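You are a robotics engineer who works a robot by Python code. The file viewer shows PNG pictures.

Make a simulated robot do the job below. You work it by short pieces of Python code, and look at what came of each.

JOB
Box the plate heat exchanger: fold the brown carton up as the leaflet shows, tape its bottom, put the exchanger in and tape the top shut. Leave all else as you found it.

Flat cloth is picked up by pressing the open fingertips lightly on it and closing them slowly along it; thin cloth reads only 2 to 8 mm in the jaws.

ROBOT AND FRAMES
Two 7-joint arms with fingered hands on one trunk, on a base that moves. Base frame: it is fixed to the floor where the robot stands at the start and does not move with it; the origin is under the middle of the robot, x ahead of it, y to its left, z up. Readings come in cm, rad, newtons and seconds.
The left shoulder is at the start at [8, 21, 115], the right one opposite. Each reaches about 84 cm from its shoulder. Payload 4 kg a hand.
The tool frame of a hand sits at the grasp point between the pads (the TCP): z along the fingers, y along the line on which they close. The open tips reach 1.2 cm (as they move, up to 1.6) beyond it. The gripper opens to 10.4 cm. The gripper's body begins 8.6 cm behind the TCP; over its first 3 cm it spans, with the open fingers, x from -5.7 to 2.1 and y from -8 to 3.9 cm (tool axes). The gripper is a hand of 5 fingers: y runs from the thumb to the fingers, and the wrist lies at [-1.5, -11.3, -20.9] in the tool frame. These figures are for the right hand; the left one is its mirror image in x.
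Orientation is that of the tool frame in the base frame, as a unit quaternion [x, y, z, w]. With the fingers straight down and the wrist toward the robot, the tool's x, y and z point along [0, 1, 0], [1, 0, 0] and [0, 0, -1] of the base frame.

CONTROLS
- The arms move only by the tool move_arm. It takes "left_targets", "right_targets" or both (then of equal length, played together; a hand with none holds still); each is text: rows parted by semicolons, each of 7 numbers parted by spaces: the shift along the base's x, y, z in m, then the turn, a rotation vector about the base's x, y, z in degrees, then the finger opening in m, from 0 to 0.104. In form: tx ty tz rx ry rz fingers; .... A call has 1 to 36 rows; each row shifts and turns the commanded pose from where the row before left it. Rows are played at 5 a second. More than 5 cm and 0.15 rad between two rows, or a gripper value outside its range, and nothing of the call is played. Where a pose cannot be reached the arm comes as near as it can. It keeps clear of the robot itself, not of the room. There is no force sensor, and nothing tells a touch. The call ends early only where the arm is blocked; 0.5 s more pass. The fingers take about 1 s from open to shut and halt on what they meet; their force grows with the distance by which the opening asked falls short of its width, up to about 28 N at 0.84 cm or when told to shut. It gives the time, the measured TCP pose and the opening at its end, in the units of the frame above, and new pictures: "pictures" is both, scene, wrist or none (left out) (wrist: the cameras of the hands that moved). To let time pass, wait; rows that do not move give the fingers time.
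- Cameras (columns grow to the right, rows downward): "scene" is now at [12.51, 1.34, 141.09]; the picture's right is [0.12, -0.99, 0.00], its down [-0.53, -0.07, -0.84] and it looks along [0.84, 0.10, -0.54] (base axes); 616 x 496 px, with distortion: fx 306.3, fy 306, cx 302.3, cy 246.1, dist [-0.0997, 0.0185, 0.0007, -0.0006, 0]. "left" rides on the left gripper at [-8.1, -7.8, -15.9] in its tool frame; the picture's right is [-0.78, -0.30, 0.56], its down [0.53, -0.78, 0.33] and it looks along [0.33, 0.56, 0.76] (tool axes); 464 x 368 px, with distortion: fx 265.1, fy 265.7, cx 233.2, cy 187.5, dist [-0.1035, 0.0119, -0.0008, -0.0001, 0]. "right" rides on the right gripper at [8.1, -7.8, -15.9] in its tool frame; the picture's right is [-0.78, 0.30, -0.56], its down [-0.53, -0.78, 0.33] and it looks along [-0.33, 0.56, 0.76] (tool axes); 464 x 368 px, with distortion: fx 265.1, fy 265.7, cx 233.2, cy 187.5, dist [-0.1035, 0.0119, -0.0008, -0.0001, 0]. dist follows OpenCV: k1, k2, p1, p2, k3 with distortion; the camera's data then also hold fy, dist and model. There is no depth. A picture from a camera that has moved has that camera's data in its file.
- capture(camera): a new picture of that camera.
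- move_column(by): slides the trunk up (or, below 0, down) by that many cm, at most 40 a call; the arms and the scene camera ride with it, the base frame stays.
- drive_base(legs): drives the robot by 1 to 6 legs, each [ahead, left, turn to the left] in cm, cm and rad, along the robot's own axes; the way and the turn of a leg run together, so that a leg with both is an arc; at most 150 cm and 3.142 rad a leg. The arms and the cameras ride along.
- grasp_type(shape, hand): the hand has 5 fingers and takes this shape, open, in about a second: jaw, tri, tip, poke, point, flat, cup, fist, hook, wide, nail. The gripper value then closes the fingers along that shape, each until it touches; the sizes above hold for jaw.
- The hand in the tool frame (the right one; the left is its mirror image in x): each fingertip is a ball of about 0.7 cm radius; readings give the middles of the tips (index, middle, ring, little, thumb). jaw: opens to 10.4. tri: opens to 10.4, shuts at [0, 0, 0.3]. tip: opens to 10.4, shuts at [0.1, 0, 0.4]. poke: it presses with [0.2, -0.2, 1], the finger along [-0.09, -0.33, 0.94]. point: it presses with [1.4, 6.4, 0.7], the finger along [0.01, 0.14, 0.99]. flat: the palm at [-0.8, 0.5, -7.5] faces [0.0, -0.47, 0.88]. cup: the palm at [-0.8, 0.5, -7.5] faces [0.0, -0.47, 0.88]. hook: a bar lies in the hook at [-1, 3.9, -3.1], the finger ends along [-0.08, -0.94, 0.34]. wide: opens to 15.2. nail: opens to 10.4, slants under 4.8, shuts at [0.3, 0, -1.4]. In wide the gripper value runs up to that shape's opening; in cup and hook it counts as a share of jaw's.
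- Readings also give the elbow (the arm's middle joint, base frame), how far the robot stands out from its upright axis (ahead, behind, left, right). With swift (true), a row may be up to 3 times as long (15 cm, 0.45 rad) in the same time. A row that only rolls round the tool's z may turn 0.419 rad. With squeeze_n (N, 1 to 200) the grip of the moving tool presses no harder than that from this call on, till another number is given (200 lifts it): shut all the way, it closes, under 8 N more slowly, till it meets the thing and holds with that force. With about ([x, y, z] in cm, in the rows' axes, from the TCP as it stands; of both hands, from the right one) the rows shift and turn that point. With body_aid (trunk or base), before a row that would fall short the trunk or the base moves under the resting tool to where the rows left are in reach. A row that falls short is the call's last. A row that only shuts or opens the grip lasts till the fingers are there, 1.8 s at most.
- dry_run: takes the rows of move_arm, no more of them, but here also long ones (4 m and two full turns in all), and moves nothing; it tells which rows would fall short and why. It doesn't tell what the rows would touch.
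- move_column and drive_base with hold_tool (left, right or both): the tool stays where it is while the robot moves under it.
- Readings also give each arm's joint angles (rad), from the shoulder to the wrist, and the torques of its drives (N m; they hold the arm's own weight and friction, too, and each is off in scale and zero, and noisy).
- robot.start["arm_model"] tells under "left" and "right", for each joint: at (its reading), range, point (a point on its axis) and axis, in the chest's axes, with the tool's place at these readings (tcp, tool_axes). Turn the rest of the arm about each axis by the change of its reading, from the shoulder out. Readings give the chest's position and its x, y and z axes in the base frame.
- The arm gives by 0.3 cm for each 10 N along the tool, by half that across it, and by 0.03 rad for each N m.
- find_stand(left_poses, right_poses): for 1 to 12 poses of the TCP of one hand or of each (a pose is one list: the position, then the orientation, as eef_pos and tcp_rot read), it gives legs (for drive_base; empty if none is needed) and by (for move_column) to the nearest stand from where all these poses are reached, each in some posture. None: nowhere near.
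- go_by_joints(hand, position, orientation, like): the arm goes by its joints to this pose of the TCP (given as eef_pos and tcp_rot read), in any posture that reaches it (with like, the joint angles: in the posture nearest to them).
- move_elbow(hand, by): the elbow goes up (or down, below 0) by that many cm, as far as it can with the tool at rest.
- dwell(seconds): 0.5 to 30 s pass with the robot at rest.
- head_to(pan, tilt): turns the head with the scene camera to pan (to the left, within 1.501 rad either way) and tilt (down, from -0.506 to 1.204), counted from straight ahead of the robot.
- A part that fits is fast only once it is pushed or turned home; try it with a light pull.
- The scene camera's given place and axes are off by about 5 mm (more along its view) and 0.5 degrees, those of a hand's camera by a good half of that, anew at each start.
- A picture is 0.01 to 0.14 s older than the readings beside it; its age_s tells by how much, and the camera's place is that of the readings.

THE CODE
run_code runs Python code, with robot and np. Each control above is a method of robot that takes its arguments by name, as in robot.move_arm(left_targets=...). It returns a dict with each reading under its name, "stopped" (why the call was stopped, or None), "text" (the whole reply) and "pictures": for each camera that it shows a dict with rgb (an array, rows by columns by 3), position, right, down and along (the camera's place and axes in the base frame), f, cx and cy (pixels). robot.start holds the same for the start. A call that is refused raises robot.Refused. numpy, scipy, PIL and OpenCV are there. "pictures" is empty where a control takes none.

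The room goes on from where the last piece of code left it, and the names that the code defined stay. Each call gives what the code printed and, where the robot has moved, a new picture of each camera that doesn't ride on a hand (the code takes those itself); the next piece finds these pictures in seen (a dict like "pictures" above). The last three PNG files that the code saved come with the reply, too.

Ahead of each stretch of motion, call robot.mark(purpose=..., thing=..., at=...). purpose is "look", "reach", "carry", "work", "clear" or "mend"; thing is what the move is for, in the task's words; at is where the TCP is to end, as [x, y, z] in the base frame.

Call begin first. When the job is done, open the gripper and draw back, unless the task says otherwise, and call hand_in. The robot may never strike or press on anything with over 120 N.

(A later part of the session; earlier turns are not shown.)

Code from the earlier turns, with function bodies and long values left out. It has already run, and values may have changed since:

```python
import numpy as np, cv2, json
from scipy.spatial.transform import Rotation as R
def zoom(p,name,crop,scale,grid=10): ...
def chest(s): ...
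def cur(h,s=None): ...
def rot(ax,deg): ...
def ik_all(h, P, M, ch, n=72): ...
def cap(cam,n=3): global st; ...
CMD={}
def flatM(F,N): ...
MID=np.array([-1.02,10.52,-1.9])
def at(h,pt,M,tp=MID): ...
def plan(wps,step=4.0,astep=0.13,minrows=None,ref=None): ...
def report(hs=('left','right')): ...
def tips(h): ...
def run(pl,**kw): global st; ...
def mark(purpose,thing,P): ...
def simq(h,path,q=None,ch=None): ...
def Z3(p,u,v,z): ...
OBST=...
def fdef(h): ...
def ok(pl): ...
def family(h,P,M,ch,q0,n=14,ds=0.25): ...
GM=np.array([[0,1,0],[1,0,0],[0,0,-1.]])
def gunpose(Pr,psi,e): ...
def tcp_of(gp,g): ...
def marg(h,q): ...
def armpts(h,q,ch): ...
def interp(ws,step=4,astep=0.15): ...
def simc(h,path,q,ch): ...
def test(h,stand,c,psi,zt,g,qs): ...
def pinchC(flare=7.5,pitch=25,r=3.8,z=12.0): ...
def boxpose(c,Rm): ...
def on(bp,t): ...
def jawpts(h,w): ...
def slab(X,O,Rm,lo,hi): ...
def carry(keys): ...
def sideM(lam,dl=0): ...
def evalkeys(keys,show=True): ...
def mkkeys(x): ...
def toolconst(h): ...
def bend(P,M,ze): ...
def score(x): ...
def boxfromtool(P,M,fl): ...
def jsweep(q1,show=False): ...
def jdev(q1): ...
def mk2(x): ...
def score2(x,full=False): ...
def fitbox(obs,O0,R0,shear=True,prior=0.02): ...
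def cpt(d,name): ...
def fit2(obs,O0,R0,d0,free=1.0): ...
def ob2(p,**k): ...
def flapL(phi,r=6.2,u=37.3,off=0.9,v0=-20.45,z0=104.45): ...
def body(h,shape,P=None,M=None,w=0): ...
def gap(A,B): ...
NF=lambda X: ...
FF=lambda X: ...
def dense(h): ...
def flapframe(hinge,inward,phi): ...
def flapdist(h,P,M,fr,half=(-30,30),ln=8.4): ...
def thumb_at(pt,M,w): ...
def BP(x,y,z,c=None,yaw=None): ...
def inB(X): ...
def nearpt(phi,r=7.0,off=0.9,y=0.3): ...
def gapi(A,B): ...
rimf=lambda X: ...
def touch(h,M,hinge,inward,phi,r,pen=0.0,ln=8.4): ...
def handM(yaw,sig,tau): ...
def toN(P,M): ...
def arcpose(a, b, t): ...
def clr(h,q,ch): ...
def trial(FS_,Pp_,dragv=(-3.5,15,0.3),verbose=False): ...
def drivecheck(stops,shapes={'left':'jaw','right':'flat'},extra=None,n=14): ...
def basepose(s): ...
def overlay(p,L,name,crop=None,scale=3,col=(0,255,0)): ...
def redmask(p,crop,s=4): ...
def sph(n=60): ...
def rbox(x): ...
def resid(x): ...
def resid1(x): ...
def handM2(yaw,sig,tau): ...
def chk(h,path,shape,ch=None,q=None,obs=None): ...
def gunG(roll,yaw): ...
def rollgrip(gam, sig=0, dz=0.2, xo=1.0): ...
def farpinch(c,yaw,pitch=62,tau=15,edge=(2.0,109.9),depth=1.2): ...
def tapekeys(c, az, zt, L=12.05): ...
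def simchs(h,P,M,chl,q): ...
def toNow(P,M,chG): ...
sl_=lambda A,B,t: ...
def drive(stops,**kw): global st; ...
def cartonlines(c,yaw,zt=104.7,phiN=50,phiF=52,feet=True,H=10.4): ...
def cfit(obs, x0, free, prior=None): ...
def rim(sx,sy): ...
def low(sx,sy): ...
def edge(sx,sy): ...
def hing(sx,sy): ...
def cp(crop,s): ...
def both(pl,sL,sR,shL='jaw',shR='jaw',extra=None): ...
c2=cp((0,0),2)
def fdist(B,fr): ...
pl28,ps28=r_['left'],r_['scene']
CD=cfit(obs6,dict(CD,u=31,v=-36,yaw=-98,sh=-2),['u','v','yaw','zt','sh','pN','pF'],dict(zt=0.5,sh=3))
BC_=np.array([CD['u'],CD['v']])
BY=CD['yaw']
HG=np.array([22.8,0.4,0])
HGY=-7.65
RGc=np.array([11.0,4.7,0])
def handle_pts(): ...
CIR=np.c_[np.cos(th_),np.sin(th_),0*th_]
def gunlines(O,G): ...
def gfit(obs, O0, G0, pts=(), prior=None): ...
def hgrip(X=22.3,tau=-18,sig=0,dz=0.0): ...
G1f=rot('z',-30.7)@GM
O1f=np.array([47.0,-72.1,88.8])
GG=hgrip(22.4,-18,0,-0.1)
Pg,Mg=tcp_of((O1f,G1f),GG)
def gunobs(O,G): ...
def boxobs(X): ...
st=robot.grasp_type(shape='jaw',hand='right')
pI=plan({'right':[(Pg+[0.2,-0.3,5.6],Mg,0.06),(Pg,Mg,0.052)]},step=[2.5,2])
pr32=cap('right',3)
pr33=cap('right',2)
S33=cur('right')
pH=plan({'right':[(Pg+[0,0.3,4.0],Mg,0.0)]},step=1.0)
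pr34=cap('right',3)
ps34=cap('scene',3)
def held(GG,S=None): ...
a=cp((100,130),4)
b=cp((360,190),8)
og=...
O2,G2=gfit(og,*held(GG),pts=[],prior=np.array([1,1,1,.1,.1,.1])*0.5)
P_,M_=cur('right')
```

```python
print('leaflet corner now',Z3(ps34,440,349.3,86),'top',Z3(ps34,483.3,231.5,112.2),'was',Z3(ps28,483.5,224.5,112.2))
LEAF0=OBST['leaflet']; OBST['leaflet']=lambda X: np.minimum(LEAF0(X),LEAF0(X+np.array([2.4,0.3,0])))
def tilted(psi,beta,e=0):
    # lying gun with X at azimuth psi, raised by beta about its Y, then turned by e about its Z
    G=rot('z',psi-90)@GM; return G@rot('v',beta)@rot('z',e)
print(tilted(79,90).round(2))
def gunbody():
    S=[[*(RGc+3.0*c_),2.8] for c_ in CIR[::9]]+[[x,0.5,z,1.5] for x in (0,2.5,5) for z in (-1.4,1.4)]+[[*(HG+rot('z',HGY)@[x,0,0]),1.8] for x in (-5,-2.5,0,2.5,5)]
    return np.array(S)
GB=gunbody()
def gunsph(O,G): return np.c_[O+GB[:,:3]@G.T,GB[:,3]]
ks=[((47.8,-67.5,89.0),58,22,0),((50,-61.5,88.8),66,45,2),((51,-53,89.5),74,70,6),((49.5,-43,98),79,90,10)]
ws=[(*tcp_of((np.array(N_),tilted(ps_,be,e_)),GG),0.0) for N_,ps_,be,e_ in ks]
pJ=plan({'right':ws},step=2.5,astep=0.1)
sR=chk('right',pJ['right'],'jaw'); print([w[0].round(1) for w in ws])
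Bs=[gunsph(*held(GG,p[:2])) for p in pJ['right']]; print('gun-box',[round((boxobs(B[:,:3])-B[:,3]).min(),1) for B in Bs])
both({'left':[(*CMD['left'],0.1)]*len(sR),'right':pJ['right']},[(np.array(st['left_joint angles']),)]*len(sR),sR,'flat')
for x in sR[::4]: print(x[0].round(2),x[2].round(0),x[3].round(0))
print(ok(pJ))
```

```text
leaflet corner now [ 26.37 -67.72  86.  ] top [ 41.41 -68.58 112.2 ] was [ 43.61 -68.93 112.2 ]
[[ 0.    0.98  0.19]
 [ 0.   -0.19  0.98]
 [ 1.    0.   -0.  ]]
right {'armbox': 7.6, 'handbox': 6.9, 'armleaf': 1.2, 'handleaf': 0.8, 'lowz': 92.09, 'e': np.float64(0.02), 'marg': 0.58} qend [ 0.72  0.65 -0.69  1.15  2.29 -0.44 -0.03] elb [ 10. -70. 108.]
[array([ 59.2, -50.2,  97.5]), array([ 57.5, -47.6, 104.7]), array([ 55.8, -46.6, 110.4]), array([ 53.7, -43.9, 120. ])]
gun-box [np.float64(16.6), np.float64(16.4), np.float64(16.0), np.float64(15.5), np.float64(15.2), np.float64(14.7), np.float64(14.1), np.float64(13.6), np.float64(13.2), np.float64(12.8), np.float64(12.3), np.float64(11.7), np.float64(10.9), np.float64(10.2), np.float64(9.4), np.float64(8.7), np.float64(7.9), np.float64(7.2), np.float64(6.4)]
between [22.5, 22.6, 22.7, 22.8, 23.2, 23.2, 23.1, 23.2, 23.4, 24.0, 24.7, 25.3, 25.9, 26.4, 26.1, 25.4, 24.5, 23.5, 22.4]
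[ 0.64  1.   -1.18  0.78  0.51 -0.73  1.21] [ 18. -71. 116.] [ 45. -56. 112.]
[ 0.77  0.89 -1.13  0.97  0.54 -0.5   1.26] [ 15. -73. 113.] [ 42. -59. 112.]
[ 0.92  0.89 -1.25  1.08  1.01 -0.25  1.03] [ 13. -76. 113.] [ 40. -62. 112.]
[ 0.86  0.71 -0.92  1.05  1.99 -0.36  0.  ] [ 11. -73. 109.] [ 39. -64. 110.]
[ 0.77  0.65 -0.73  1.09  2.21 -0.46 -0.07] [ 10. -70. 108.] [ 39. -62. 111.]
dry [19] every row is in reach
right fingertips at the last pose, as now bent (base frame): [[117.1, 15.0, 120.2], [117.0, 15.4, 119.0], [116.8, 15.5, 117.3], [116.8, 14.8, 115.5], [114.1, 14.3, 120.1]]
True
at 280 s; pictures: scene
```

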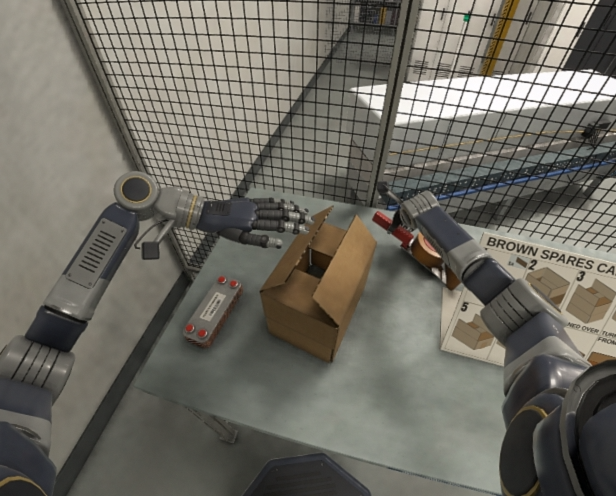

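```python
ks=[((48.2,-66.3,89.0),60,22,0),((50.5,-58.5,88.8),66,45,2),((51.5,-48.5,89.8),72,70,6),((50,-40,99),77,90,10)]
ws=[(*tcp_of((np.array(N_),tilted(ps_,be,e_)),GG),0.0) for N_,ps_,be,e_ in ks]
pJ=plan({'right':ws},step=2.5,astep=0.1)
sR=chk('right',pJ['right'],'jaw'); print([w[0].round(1) for w in ws])
Bs=[gunsph(*held(GG,p[:2])) for p in pJ['right']]; print('gun-box',min([round((boxobs(B[:,:3])-B[:,3]).min(),1) for B in Bs]))
for x in sR[::3]: print(x[0].round(2),x[2].round(0),x[3].round(0))
def tapekeys(c,az,zt,L=12.05,es=(97,97,92,85,68,56,50,46,44)):
    f=rot('z',az+180)@[1,0,0]; c=np.array([c[0],c[1],0.]); r=1.25
    K=[(L+r,-5),(L+r,-0.3),(L+0.7*r,0.7*r),(L-0.5,r),(0,r),(-L+0.5,r),(-L-0.7*r,0.7*r),(-L-r,-0.3),(-L-r,-5)]
    return [gunpose(c+f*s+[0,0,zt+dz],az+180,e) for (s,dz),e in zip(K,es)]
keys=[tcp_of(g,GG) for g in tapekeys(BC_,BY+270,105)]
print('tape'); 
for x in simq('right',interp([ws[-1][:2]]+keys,2.5),sR[-1][0])[::3]: print(x[0].round(2),round(x[1],2),x[2].round(0),x[3].round(0))
print(keys[-1][0], 'butt',tapekeys(BC_,BY+270,105)[-1][0]+tapekeys(BC_,BY+270,105)[-1][1]@[29.4,-.5,0])
```

```text
right {'armbox': 7.3, 'handbox': 5.3, 'armleaf': 4.7, 'handleaf': 5.5, 'lowz': 92.09, 'e': np.float64(0.01), 'marg': 0.74} qend [ 0.89  1.15 -1.69  1.17  1.33  0.49  1.69] elb [ 18. -78. 121.]
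[array([ 59. , -48.6,  97.5]), array([ 58. , -44.6, 104.7]), array([ 56.5, -42.2, 110.7]), array([ 54.2, -41.1, 121. ])]
gun-box 6.3
[ 0.63  1.   -1.18  0.78  0.51 -0.73  1.2 ] [ 18. -71. 116.] [ 44. -56. 112.]
[ 0.72  0.91 -1.13  0.93  0.5  -0.55  1.27] [ 16. -72. 114.] [ 42. -57. 112.]
[ 0.78  0.87 -1.12  1.01  0.66 -0.39  1.22] [ 15. -73. 113.] [ 41. -58. 112.]
[ 0.84  0.89 -1.24  1.05  1.   -0.17  1.11] [ 14. -75. 113.] [ 40. -59. 112.]
[ 0.87  1.11 -1.71  1.03  1.31  0.27  1.38] [ 18. -77. 119.] [ 40. -59. 110.]
[ 0.87  1.13 -1.74  1.07  1.29  0.43  1.59] [ 18. -77. 120.] [ 39. -58. 111.]
[ 0.89  1.15 -1.69  1.17  1.33  0.49  1.69] [ 18. -78. 121.] [ 38. -57. 114.]
tape
[ 0.95  1.11 -1.67  1.27  1.34  0.47  1.59] 0.0 [ 16. -79. 120.] [ 36. -57. 114.]
[ 1.06  1.03 -1.6   1.5   1.44  0.35  1.33] 0.01 [ 14. -81. 117.] [ 32. -57. 117.]
[ 1.08  1.01 -1.53  1.61  1.52  0.29  1.14] 0.0 [ 13. -81. 117.] [ 31. -57. 119.]
[ 1.16  0.92 -1.63  1.76  1.41  0.38  1.01] 0.0 [ 10. -81. 115.] [ 26. -56. 118.]
[ 1.27  0.82 -1.78  1.91  1.32  0.44  0.85] 0.0 [  7. -81. 112.] [ 20. -55. 116.]
[ 1.38  0.75 -1.98  2.02  1.2   0.52  0.71] 0.0 [  5. -81. 111.] [ 15. -53. 115.]
[ 1.47  0.7  -2.24  2.11  1.09  0.63  0.55] 0.0 [  3. -81. 111.] [ 10. -52. 114.]
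[ 1.52  0.67 -2.5   2.15  0.99  0.75  0.36] 0.0 [  2. -81. 110.] [  4. -51. 112.]
[ 1.13  0.77 -2.57  2.12  1.13  1.09  0.01] 0.01 [ 10. -79. 112.] [ -0. -50. 111.]
[ 0.64  0.93 -2.57  2.01  1.29  1.51 -0.2 ] 0.19 [ 19. -70. 116.] [ -2. -50. 107.]
[ 0.65  0.8  -2.57  1.83  1.17  1.52 -0.16] 2.63 [ 16. -70. 113.] [ -2. -49. 103.]
[  2.26 -31.13 115.89] butt [ -3.31 -29.93 120.06]
at 280 s; pictures: none, as the robot has not moved
```

```python
F=family('right',*CMD['right'],chest(st),np.array(st['right_joint angles']),n=10,ds=0.3)
full=[p[:2] for p in pJ['right']]+interp([ws[-1][:2]]+keys,2.5)
for q,el in F[::2]:
    s=simq('right',full,q); Q=np.array([x[0] for x in s])
    print('elb',el.round(0),'q3 %.2f'%q[2],'min|q6| %.2f'%np.abs(Q[:,5]).min(),'marg %.2f'%min(marg('right',x) for x in Q),'e %.2f'%max(x[1] for x in s),'maxstep %.2f'%np.abs(np.diff(Q,axis=0)).max(),'qend',Q[-1].round(2),s[-1][2].round(0),'leaf %.1f'%min(clr('right',x,chest(st))[1] for x in Q),'box %.1f'%min(clr('right',x,chest(st))[0] for x in Q))
print('finish family')
for q in ik_all('right',*keys[-1],chest(st),n=25): print(q.round(2),armpts('right',q,chest(st))[4].round(0),round(marg('right',q),2))
```

```text
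elb [ 16. -49. 117.] q3 1.18 min|q6| 0.68 marg 0.00 e 3.17 maxstep 0.15 qend [-1.87  1.    2.57  1.77  1.64 -1.91 -1.37] [-22. -43. 118.] leaf 6.0 box 3.4
elb [ 15. -53. 113.] q3 0.71 min|q6| 0.31 marg 0.00 e 0.02 maxstep 0.38 qend [-0.31 -0.57 -0.29  1.83  2.8  -0.98 -2.11] [-18. -74. 108.] leaf 6.0 box 5.1
elb [ 15. -57. 111.] q3 0.23 min|q6| 0.40 marg 0.20 e 0.02 maxstep 0.19 qend [-0.11 -0.61 -0.37  1.83  2.64 -1.03 -1.98] [-21. -72. 109.] leaf 6.0 box 7.3
elb [ 16. -62. 111.] q3 -0.25 min|q6| 0.45 marg 0.41 e 0.00 maxstep 0.16 qend [ 0.23 -0.7  -0.47  1.83  2.37 -1.16 -1.78] [-25. -67. 111.] leaf 6.0 box 7.3
elb [ 17. -67. 113.] q3 -0.73 min|q6| 0.30 marg 0.28 e 0.02 maxstep 0.23 qend [ 0.53 -0.81 -0.51  1.83  2.14 -1.34 -1.62] [-28. -60. 113.] leaf 5.9 box 7.3
elb [ 19. -70. 117.] q3 -1.20 min|q6| 0.03 marg 0.00 e 2.63 maxstep 0.22 qend [ 0.65  0.8  -2.57  1.83  1.17  1.52 -0.16] [ 16. -70. 113.] leaf 4.7 box 7.3
elb [ 21. -71. 122.] q3 -1.64 min|q6| 0.01 marg 0.00 e 6.81 maxstep 0.21 qend [ 1.87  0.45 -2.57  1.78 -0.17  0.94  1.15] [ -5. -77. 106.] leaf 4.8 box 7.2
elb [ 23. -70. 127.] q3 -2.07 min|q6| 0.01 marg 0.00 e 2.63 maxstep 0.36 qend [ 0.65  0.8  -2.57  1.83  1.17  1.52 -0.16] [ 16. -70. 113.] leaf 4.9 box 7.3
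elb [ 25. -67. 131.] q3 -2.49 min|q6| 0.01 marg 0.00 e 2.63 maxstep 0.46 qend [ 0.65  0.8  -2.57  1.83  1.17  1.52 -0.16] [ 16. -70. 113.] leaf 4.9 box 7.3
finish family
[ 1.29 -1.13 -0.4   1.83  1.61 -2.   -1.42] [-23. -41. 122.] 0.01
[-1.76 -0.6   0.37  1.83 -2.43 -1.13 -2.96] [  4. -79. 109.] 0.04
[ 0.14 -0.67 -0.45  1.83  2.45 -1.12 -1.83] [-24. -68. 110.] 0.42
[-0.05 -0.62 -0.39  1.83 -0.55  1.05  1.2 ] [-22. -71. 109.] 0.53
[-1.75 -0.6   0.36  1.83  0.71  1.12  0.19] [  4. -79. 109.] 0.12
[ 0.89 -0.96 -0.49  1.83  1.89 -1.62 -1.49] [-28. -51. 117.] 0.19
[-0.36 -0.56 -0.27  1.83  2.84 -0.97 -2.14] [-18. -75. 108.] 0.03
[-0.33 -0.56 -0.28  1.83 -0.33  0.98  1.02] [-18. -75. 108.] 0.59
[-1.01 -0.52  0.03  1.83  0.19  0.95  0.6 ] [ -8. -79. 108.] 0.63
at 280 s; pictures: none, as the robot has not moved
```

```python
mark('carry','tape gun',ws[-1][0])
st=robot.move_elbow(hand='right',by=-5.3); report(['right'])
sR=chk('right',pJ['right'],'jaw'); s=simq('right',full); Q=np.array([x[0] for x in s]); good=np.abs(Q[:,5]).min()>0.3 and max(x[1] for x in s)<0.1; print(good,Q[-1].round(2))
if good and ok(pJ):
    run(pJ); print(np.round(st['right_fingertips'],2),st['right_joint torques'])
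    pr35=cap('right',3); ps35=cap('scene',3); pl35=cap('left',3); S35=cur('right')
    overlay(pr35,gunlines(*held(GG)),'r.png',None,2); overlay(ps35,gunlines(*held(GG)),'s.png',(240,100,480,340),4); overlay(pl35,gunlines(*held(GG)),'l.png',None,2)
```

```text
right tcp [ 58.72 -52.51  92.93] err [-0.11  0.26  0.03] rot [0.07 0.23 0.04] w 1.35 elbow [ 16.06 -63.72 111.49] q [0.4, 0.853, -0.433, 0.733, 0.091, -0.862, 0.857]
right {'armbox': 7.3, 'handbox': 5.3, 'armleaf': 6.0, 'handleaf': 5.5, 'lowz': 92.09, 'e': np.float64(0.01), 'marg': 0.73} qend [ 0.36  0.59 -0.18  1.16  1.83 -0.48  0.16] elb [ 10. -63. 107.]
True [ 0.35 -0.73 -0.49  1.84  2.28 -1.22 -1.71]
dry [19] every row is in reach
right fingertips at the last pose, as now bent (base frame): [[116.6, 17.7, 121.6], [116.4, 18.2, 120.0], [116.3, 18.3, 118.3], [116.3, 17.6, 116.5], [113.5, 17.2, 121.2]]
right tcp [ 53.8  -40.7  121.09] err [-0.41  0.37  0.11] rot [0.14 0.29 0.09] w 1.33 elbow [  9.19 -62.73 106.36] q [0.36, 0.572, -0.176, 1.185, 1.808, -0.478, 0.187]
[[ 0.87  1.38  0.39]
 [-1.06  1.31  0.29]
 [-2.77  1.26 -0.07]
 [-4.21  1.06 -1.32]
 [ 0.02 -1.74  0.33]] [-0.43, 15.32, 2.37, 8.84, 1.01, 0.03, 0.11]
at 285 s; pictures: scene, r.png, s.png, l.png
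```

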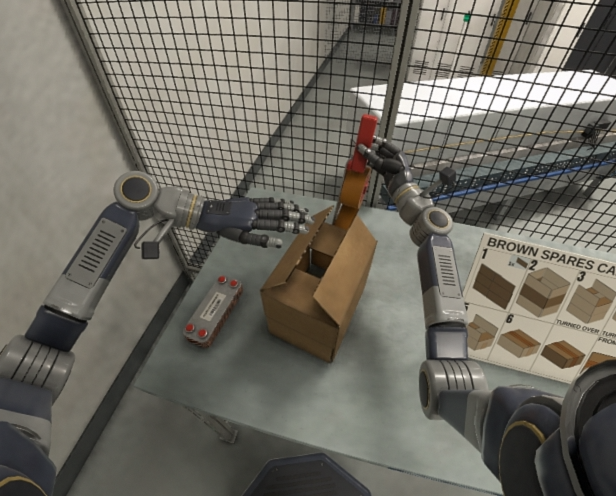

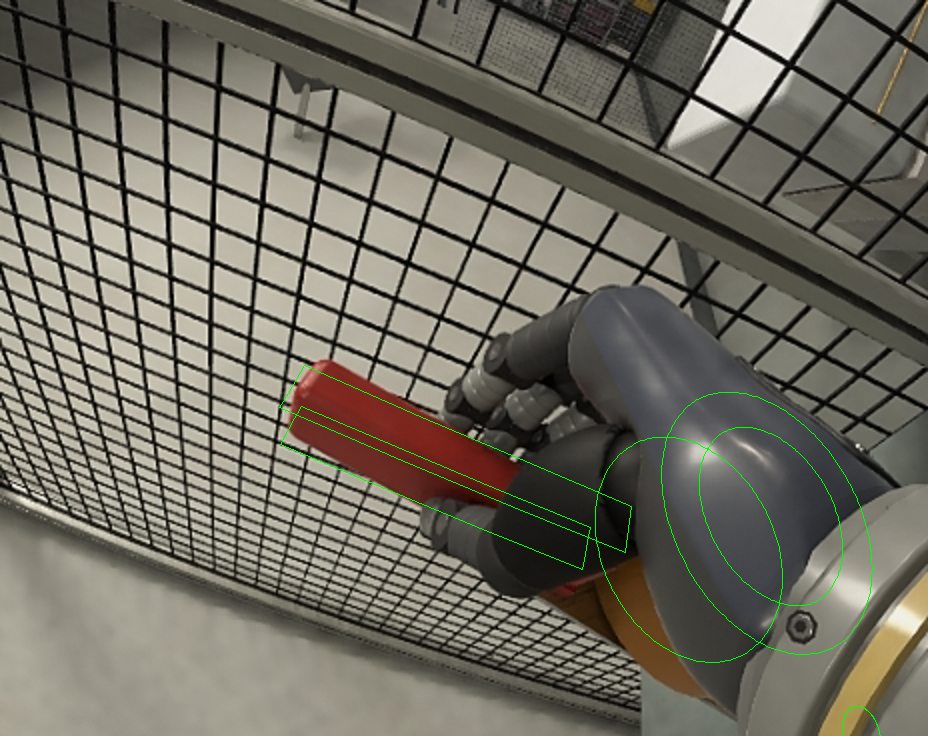

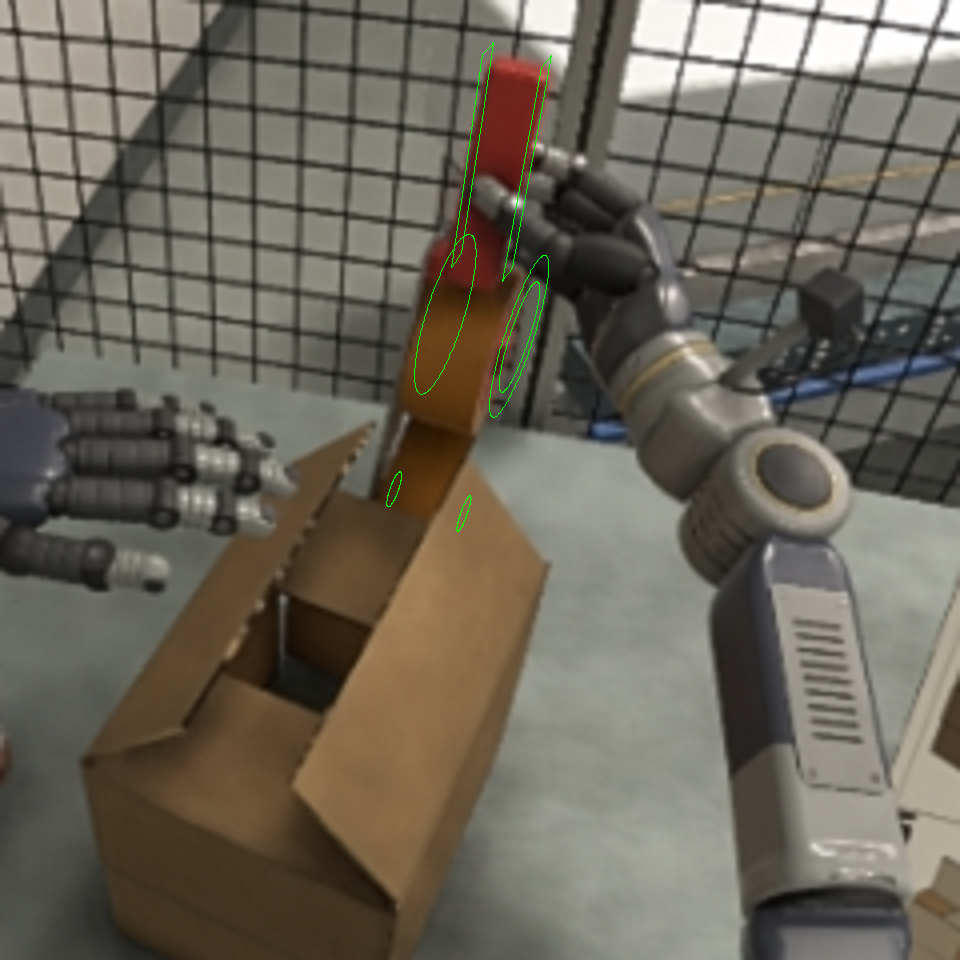

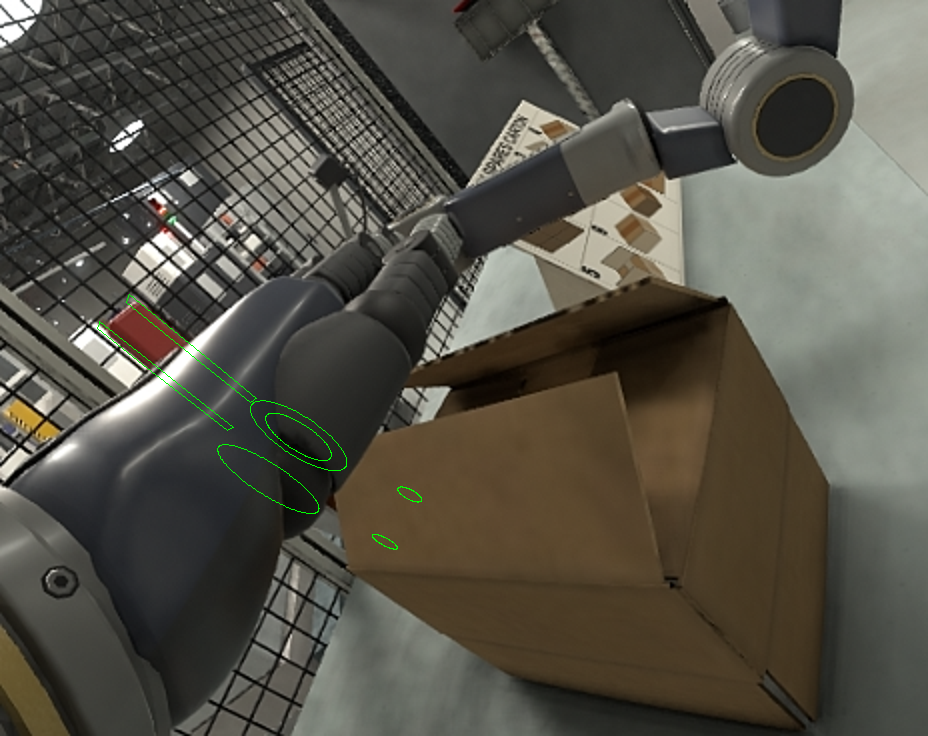

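```python
zoom(pr35,'r.png',(130,160,380,368),4.6,20); zoom(ps35,'s.png',(320,105,400,245),7,10); zoom(pl35,'l.png',(40,135,100,195),8,10)
```

```text
at 285 s; pictures: r.png, s.png, l.png
```

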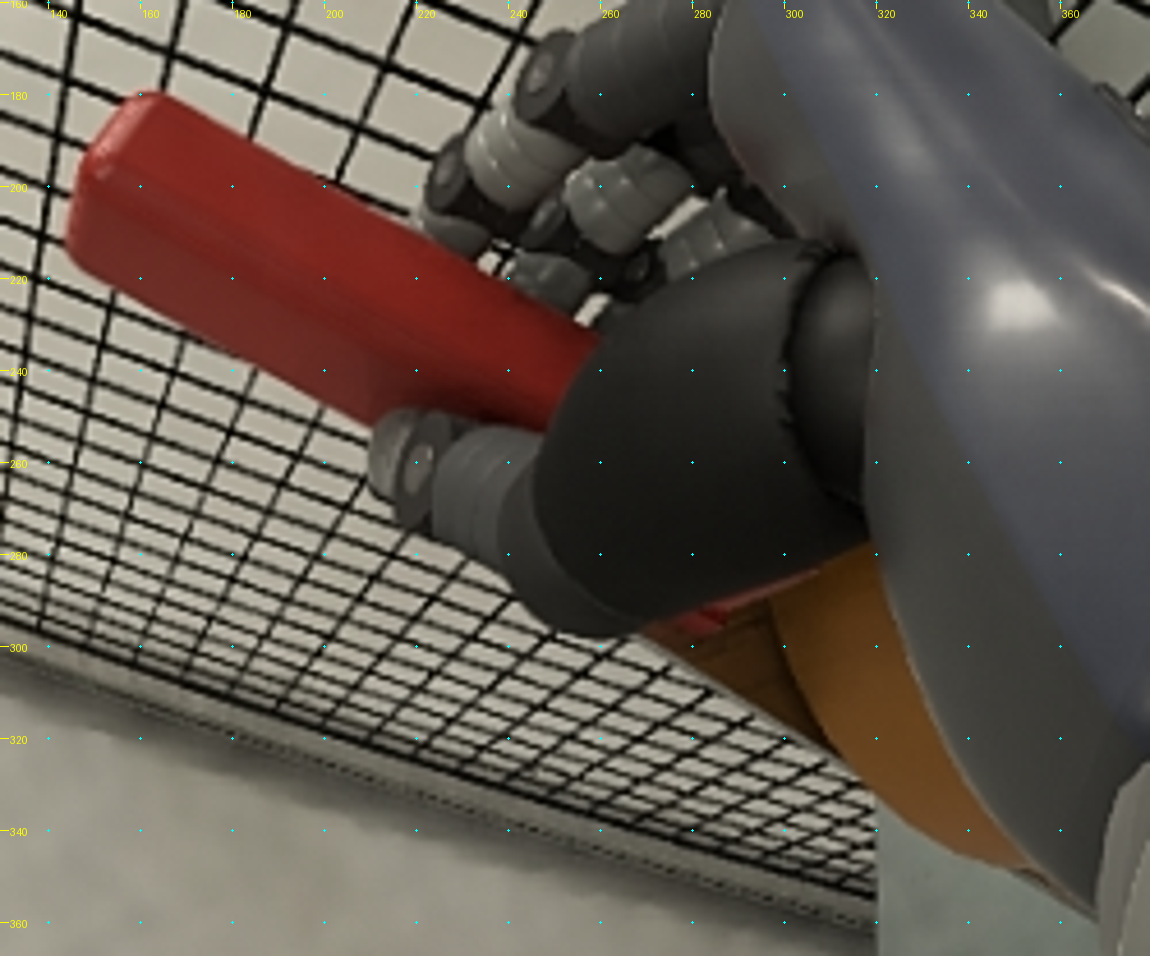

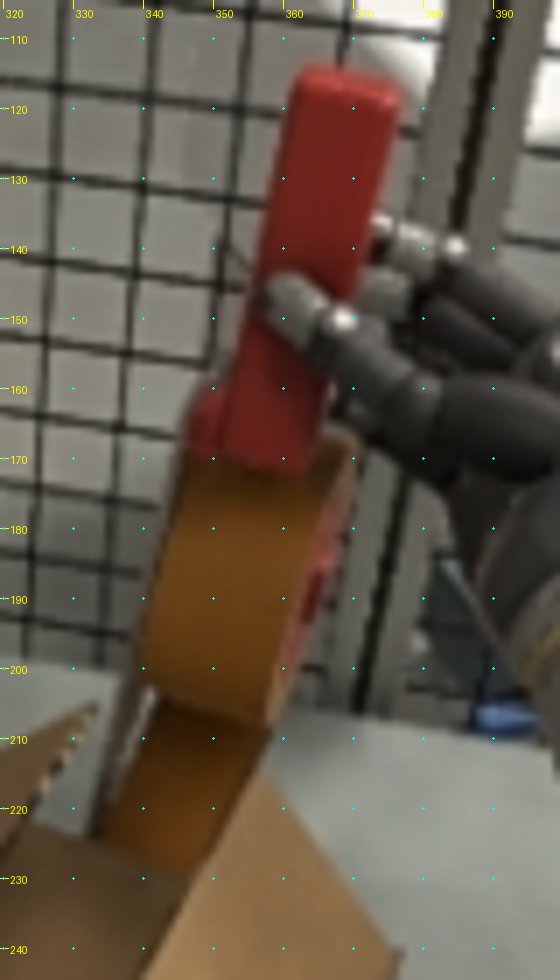

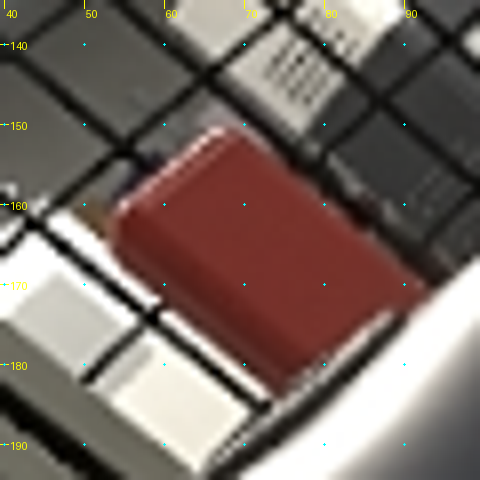

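```python
a=cp((130,160),4.6); b=cp((320,105),7); c3=cp((40,135),8)
og=[(pr35,'handle',[a(*x) for x in ((150,92),(270,152),(420,232),(598,340),(100,140),(68,235),(200,340),(365,425))]),
    (pr35,'roll',[a(*x) for x in ((772,610),(800,690),(835,755),(900,825),(960,858))]),
    (ps35,'handle',[b(*x) for x in ((345,68),(262,240),(225,410),(362,270),(320,420))]),
    (ps35,'roll',[b(*x) for x in ((143,680),(360,450),(270,725),(318,615),(165,560))]),
    (pl35,'handle',[c3(*x) for x in ((165,165),(330,205),(200,320))])]
O2,G2=gfit(og,*held(GG),pts=[],prior=np.array([1,1,1,.1,.1,.1])*0.3)
overlay(pr35,gunlines(O2,G2),'r.png',(130,160,380,368),4.6); overlay(ps35,gunlines(O2,G2),'s.png',(320,105,400,245),7)
def gripfrom(O,G,S=None):
    P_,M_=S or cur('right'); g=(G.T@(P_-O),G.T@M_); print('grip',g[0].round(2),'rot vs nominal',(R.from_matrix(g[1]@hgrip(22.4,-18)[1].T).as_rotvec()*57.3).round(1)); return g
GG2=gripfrom(O2,G2); print('Z',G2[:,2].round(3),'e',np.degrees(np.arctan2(G2[2,0],G2[2,1])))
```

```text
O [ 47.51 -38.53  99.36] X [ 0.25 -0.09  0.96] Y [ 0.96 -0.11 -0.26] rms 0.67 max 1.7
grip [22.72  0.58 -0.07] rot vs nominal [-5.9 -2.  -5.1]
Z [0.13 0.99 0.06] e 105.22163147881682
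at 285 s; pictures: r.png, s.png
```

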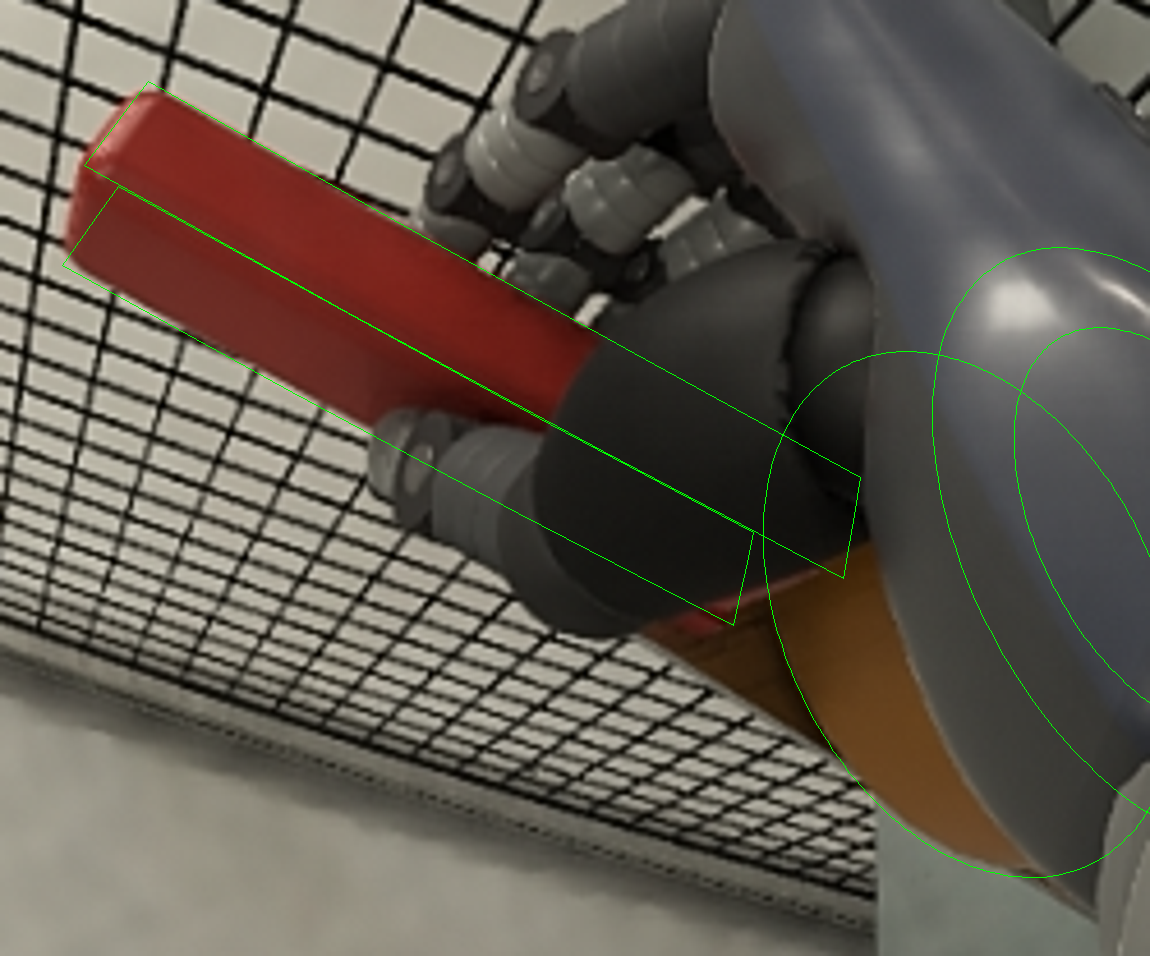

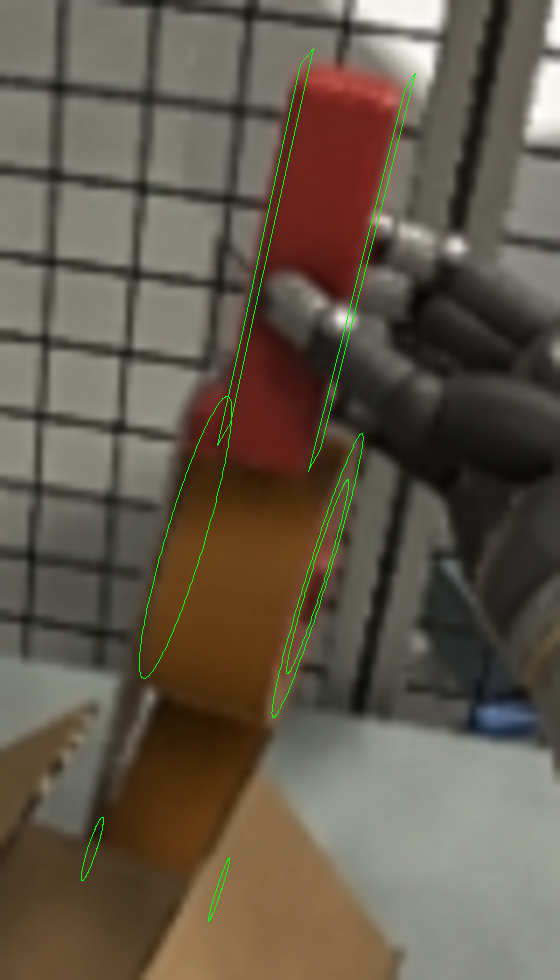

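```python
def holdM(pitch,skew=20,yaw=None):
    A=rot('z',BY if yaw is None else yaw)@rot('v',pitch)
    return flatM(A@[np.cos(np.radians(skew)),np.sin(np.radians(skew)),0],A@[0,0,-1])
def closepose(phi,pitch,y=-3,s=2.4,zt=104.7,up=0,dx=0):
    A=rot('z',BY)@rot('v',pitch); e=BP(8.6-8.4*np.sin(np.radians(phi))+dx,y,zt+0.15+8.4*np.cos(np.radians(phi))+up)
    return at('left',e+A@[s,0,0.76],holdM(pitch))
def presspose(x,y,ztip,pitch=10,skew=20): return at('left',BP(x,y,ztip),holdM(pitch,skew))
wl=[closepose(41.5,-10,up=3.2,dx=-1.4),closepose(41.5,-10,up=1.2,dx=-0.9),closepose(41.5,-10),closepose(55,-7),closepose(70,-3),closepose(83,2),presspose(2.6,-3,105.4,6),presspose(2.6,-3,104.75,10)]
pK=plan({'left':wl},step=[3.5,2,1.2,1.3,1.3,1.2,0.9,0.5],astep=0.07,ref=MID)
frN=flapframe(BP(-8.6,0,104.7),rot('z',BY)@[1,0,0],41.5); frF=flapframe(BP(8.6,0,104.7),-rot('z',BY)@[1,0,0],41.5)
print([(round(flapdist('left',p[0],p[1],frN,(-12,12)),1),round(flapdist('left',p[0],p[1],frF,(-12,12)),1)) for p in pK['left']][:9])
sL=chk('left',pK['left'],'flat'); B=body('left','flat',*pK['left'][-1][:2]); print('palm low',[(inB(x[:3]).round(1).tolist(),round(x[2]-x[3],1)) for x in B[20:34:2]])
GBt=np.c_[(GB[:,:3]-GG2[0])@GG2[1],GB[:,3]]
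both({'left':pK['left'],'right':[(*CMD['right'],0.02)]*len(sL)},sL,[(np.array(st['right_joint angles']),)]*len(sL),'flat','jaw',GBt)
print(ok(pK))
```

```text
[(np.float64(6.5), np.float64(7.2)), (np.float64(5.1), np.float64(5.8)), (np.float64(3.9), np.float64(4.7)), (np.float64(2.4), np.float64(3.5)), (np.float64(1.3), np.float64(2.4)), (np.float64(0.4), np.float64(1.5)), (np.float64(-0.4), np.float64(0.8)), (np.float64(-0.9), np.float64(0.2)), (np.float64(-1.2), np.float64(-0.4))]
left {'armbox': 11.7, 'handbox': -1.3, 'armleaf': 54.6, 'handleaf': 30.0, 'lowz': 104.0, 'e': np.float64(0.02), 'marg': 0.64} qend [ 0.43  0.91 -1.15  1.13  1.74 -1.29 -1.41] elb [ -6.  -6. 114.]
palm low [([-0.8, -9.7, 105.6], np.float64(104.8)), ([-5.4, -10.6, 106.6], np.float64(105.4)), ([-10.1, -11.5, 107.6], np.float64(106.1)), ([-10.9, -4.9, 109.0], np.float64(107.2)), ([-7.1, -6.0, 108.1], np.float64(106.3)), ([-13.0, -8.2, 109.7], np.float64(107.9)), ([-9.3, -9.2, 108.7], np.float64(106.9))]
between [18.1, 16.8, 15.6, 14.8, 14.4, 14.2, 13.7, 13.3, 13.7, 14.4, 15.0, 15.5, 15.9, 16.2, 16.6, 16.6]
dry [16] every row is in reach
left fingertips at the last pose, as now bent (base frame): [[86.8, 9.8, 104.8], [89.3, 10.0, 104.9], [90.7, 11.9, 105.1], [91.5, 15.1, 105.7], [82.1, 12.3, 105.5]]
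True
at 285 s; pictures: scene
```

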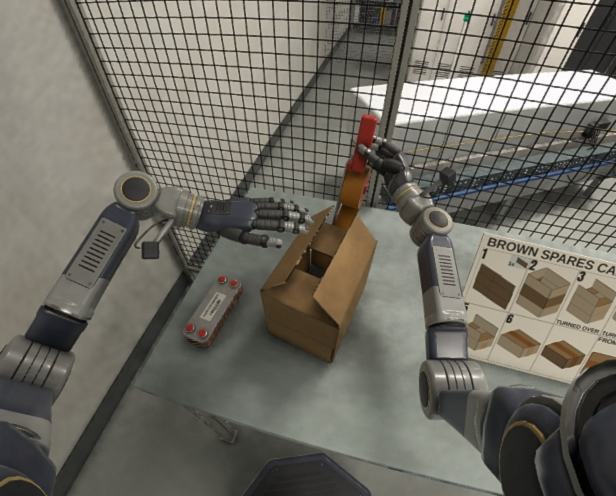

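```python
mark('work','carton flaps',pK['left'][-1][0]); run(pK); print(fdef('left')); print([inB(t).round(2).tolist() for t in tips('left')])
pl36=cap('left',3); ps36=cap('scene',4); overlay(pl36,cartonlines(BC_,BY,104.7,90,90),'l.png',None,2); overlay(ps36,cartonlines(BC_,BY,104.7,90,90),'s.png',(220,170,420,380),5)
```

```text
left tcp [ 25.24 -29.11  99.86] err [-0.04  0.37  0.33] rot [-0.88  0.12  0.31] w 0.01 elbow [ -6.26  -5.61 113.7 ] q [0.447, 0.904, -1.159, 1.145, 1.756, -1.292, -1.412]
[[-0.1, -0.01, -0.17], [-0.01, 0.0, -0.3], [-0.08, -0.01, 0.04], [0.07, 0.06, -0.29], [0.13, -0.12, 0.1]]
[[1.96, -5.52, 105.49], [2.2, -3.08, 105.51], [0.56, -1.34, 105.47], [-2.53, -0.08, 106.1], [-1.4, -9.72, 105.89]]
at 289 s; pictures: scene, l.png, s.png
```

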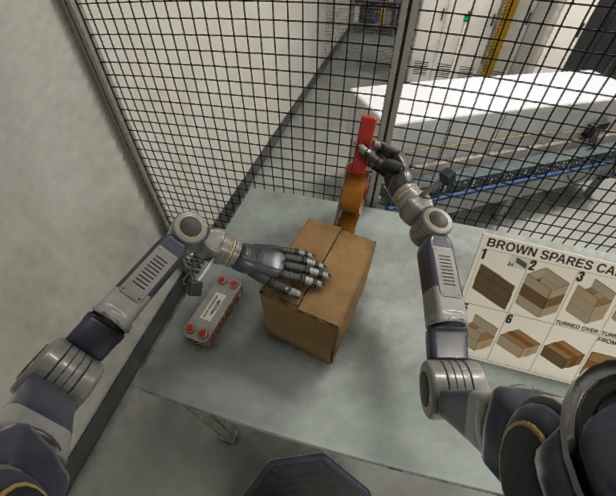

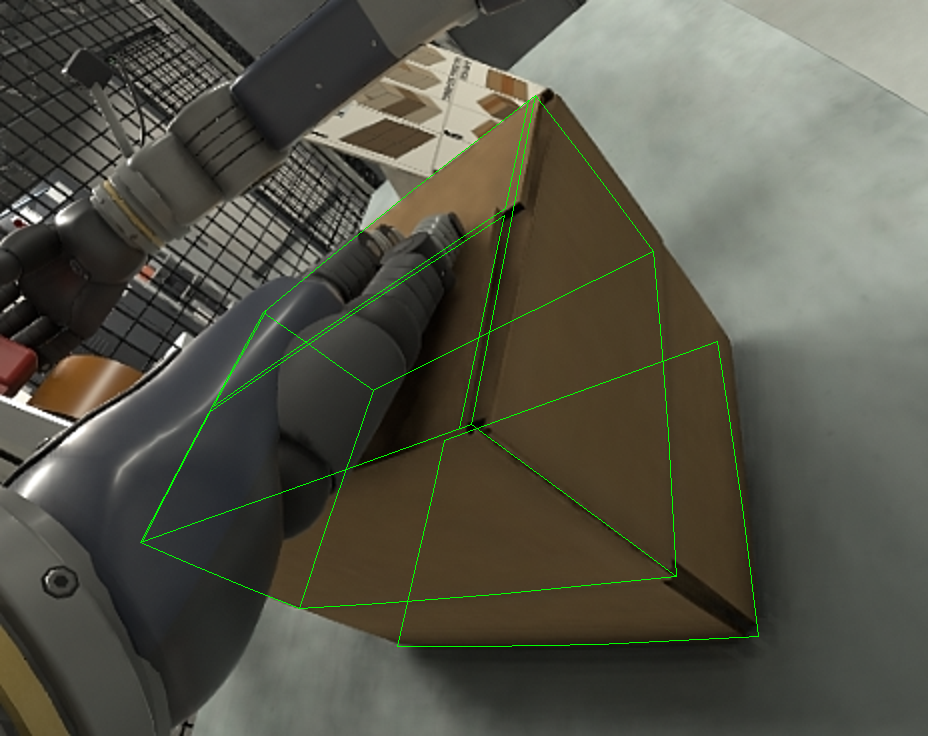

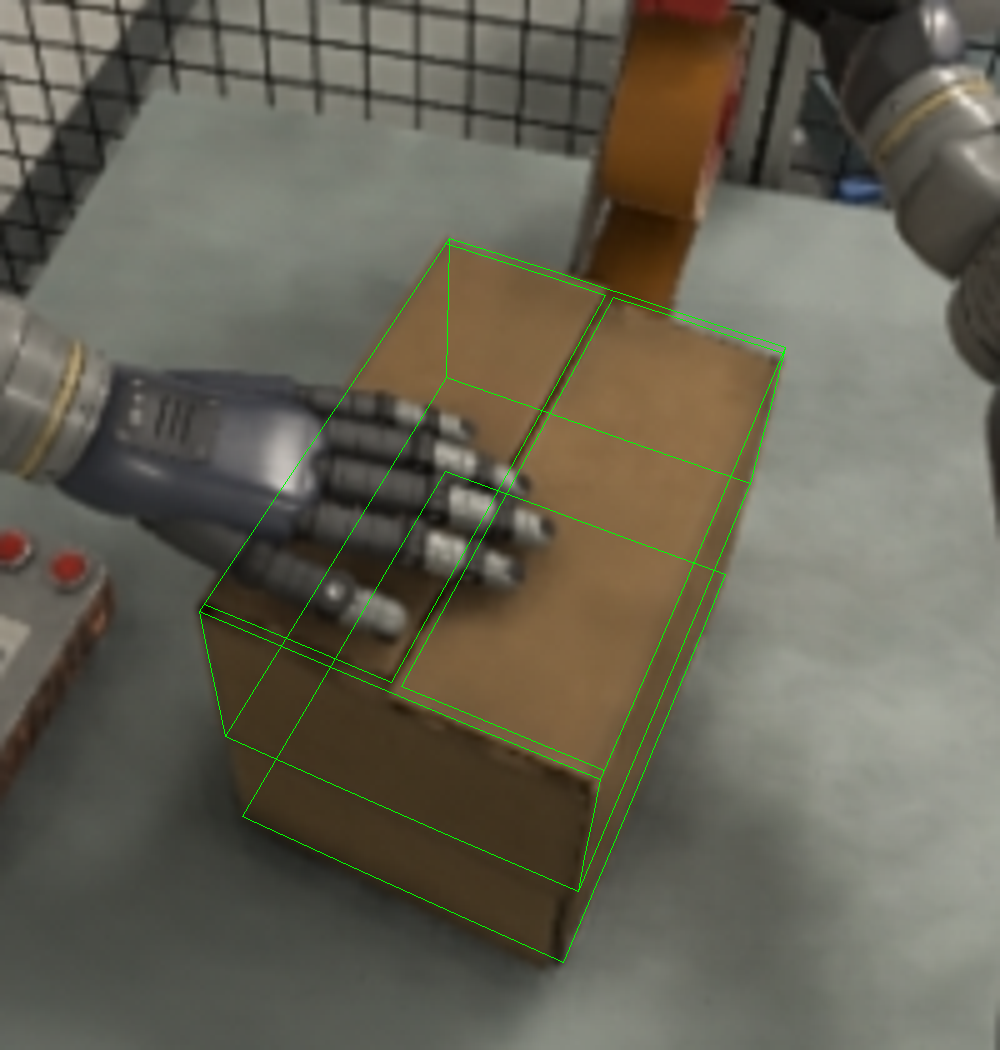

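```python
b=cp((220,170),5); 
def seam(sy): return lambda d:(0,sy*11.65,d['zt']+0.2)
def topc(sx,sy): return lambda d:(sx*8.7,sy*12.1,d['zt']+0.1)
obs7=[(ps36,*b(450,240),topc(-1,1)),(ps36,*b(786,358),topc(1,1)),(ps36,*b(603,782),topc(1,-1)),(ps36,*b(201,610),topc(-1,-1)),(ps36,*b(605,298),seam(1)),(ps36,*b(394,686),seam(-1)),
      (pl36,*c2(551,92),topc(1,-1)),(pl36,*c2(482,426),topc(-1,-1)),(pl36,*c2(502,213),seam(-1))]
CD=cfit(obs7,dict(CD),['u','v','yaw','zt','sh'],dict(zt=0.3,sh=3))
BC_=np.array([CD['u'],CD['v']]); BY=CD['yaw']; ZS=104.8; LH_=12.2
def gpose(y,z,e,x=0.0): return gunpose(BP(x,y,z),BY+90,e)
def gcmd(y,z,e,dl=0,x=0.0,g=None):
    O,G=gpose(y,z,e,x); P,M=tcp_of((O,G),g or GG2); return P,R.from_rotvec(G[:,2]*np.radians(dl)).as_matrix()@M,0.0
O_,G_=gpose(13.45,99.8,98); print(G_.round(2)); P_,M_,_=gcmd(13.45,99.8,98,12); print('virtual roller',inB(held(GG2,(P_,M_))[0]))
pL=plan({'right':[gcmd(14.6,99.7,102),gcmd(13.45,99.7,100,2),gcmd(13.45,99.7,98,12)]},step=1.5,astep=0.06)
sR=chk('right',pL['right'],'jaw')
if ok(pL):
    mark('work','tape',pL['right'][-1][0]); run(pL); print(np.round(st['right_fingertips'],2),st['right_joint torques'])
    pr37=cap('right',3); ps37=cap('scene',3); S37=cur('right')
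    overlay(pr37,gunlines(*held(GG2)),'r.png',(130,160,380,368),4.6); overlay(ps37,gunlines(*gpose(13.45,99.7,98)),'s.png',(270,100,430,300),5)
```

```text
{'u': 30.7, 'v': -36.68, 'yaw': -100.77, 'zt': 104.38, 'sh': -1.15, 'pN': 41.39, 'pF': 41.79} res [[-0.5, 0.0], [-0.1, -0.8], [-0.0, 1.8], [-0.2, 1.2], [0.6, 0.3], [0.8, 0.8], [-3.4, 0.3], [-0.9, 0.7], [4.3, -1.3]]
[[ 0.14  0.97  0.19]
 [-0.03 -0.18  0.98]
 [ 0.99 -0.14  0.  ]]
virtual roller [ -0.     8.87 101.07]
right {'armbox': 9.1, 'handbox': 4.8, 'armleaf': 9.0, 'handleaf': 8.5, 'lowz': 109.05, 'e': np.float64(0.01), 'marg': 1.0} qend [ 0.4   0.39 -0.28  1.57  1.08 -0.4   0.94] elb [  4. -63. 104.]
dry [8] every row is in reach
right fingertips at the last pose, as now bent (base frame): [[110.0, 16.4, 122.0], [109.6, 16.6, 120.9], [109.0, 16.6, 119.4], [109.0, 15.9, 117.7], [106.9, 16.1, 122.4]]
right tcp [ 47.37 -39.79 122.21] err [-0.2   0.17  0.09] rot [-0.07 -0.69  0.25] w 1.28 elbow [  3.8  -62.95 104.28] q [0.387, 0.375, -0.262, 1.58, 1.108, -0.41, 0.892]
[[ 0.81  1.08  0.28]
 [-1.14  1.36  0.27]
 [-2.84  1.5  -0.01]
 [-4.15  1.69 -1.08]
 [-0.58 -1.75  0.22]] [-1.81, 10.28, 1.03, 8.93, 1.09, 0.61, 0.61]
at 291 s; pictures: scene, r.png, s.png
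```

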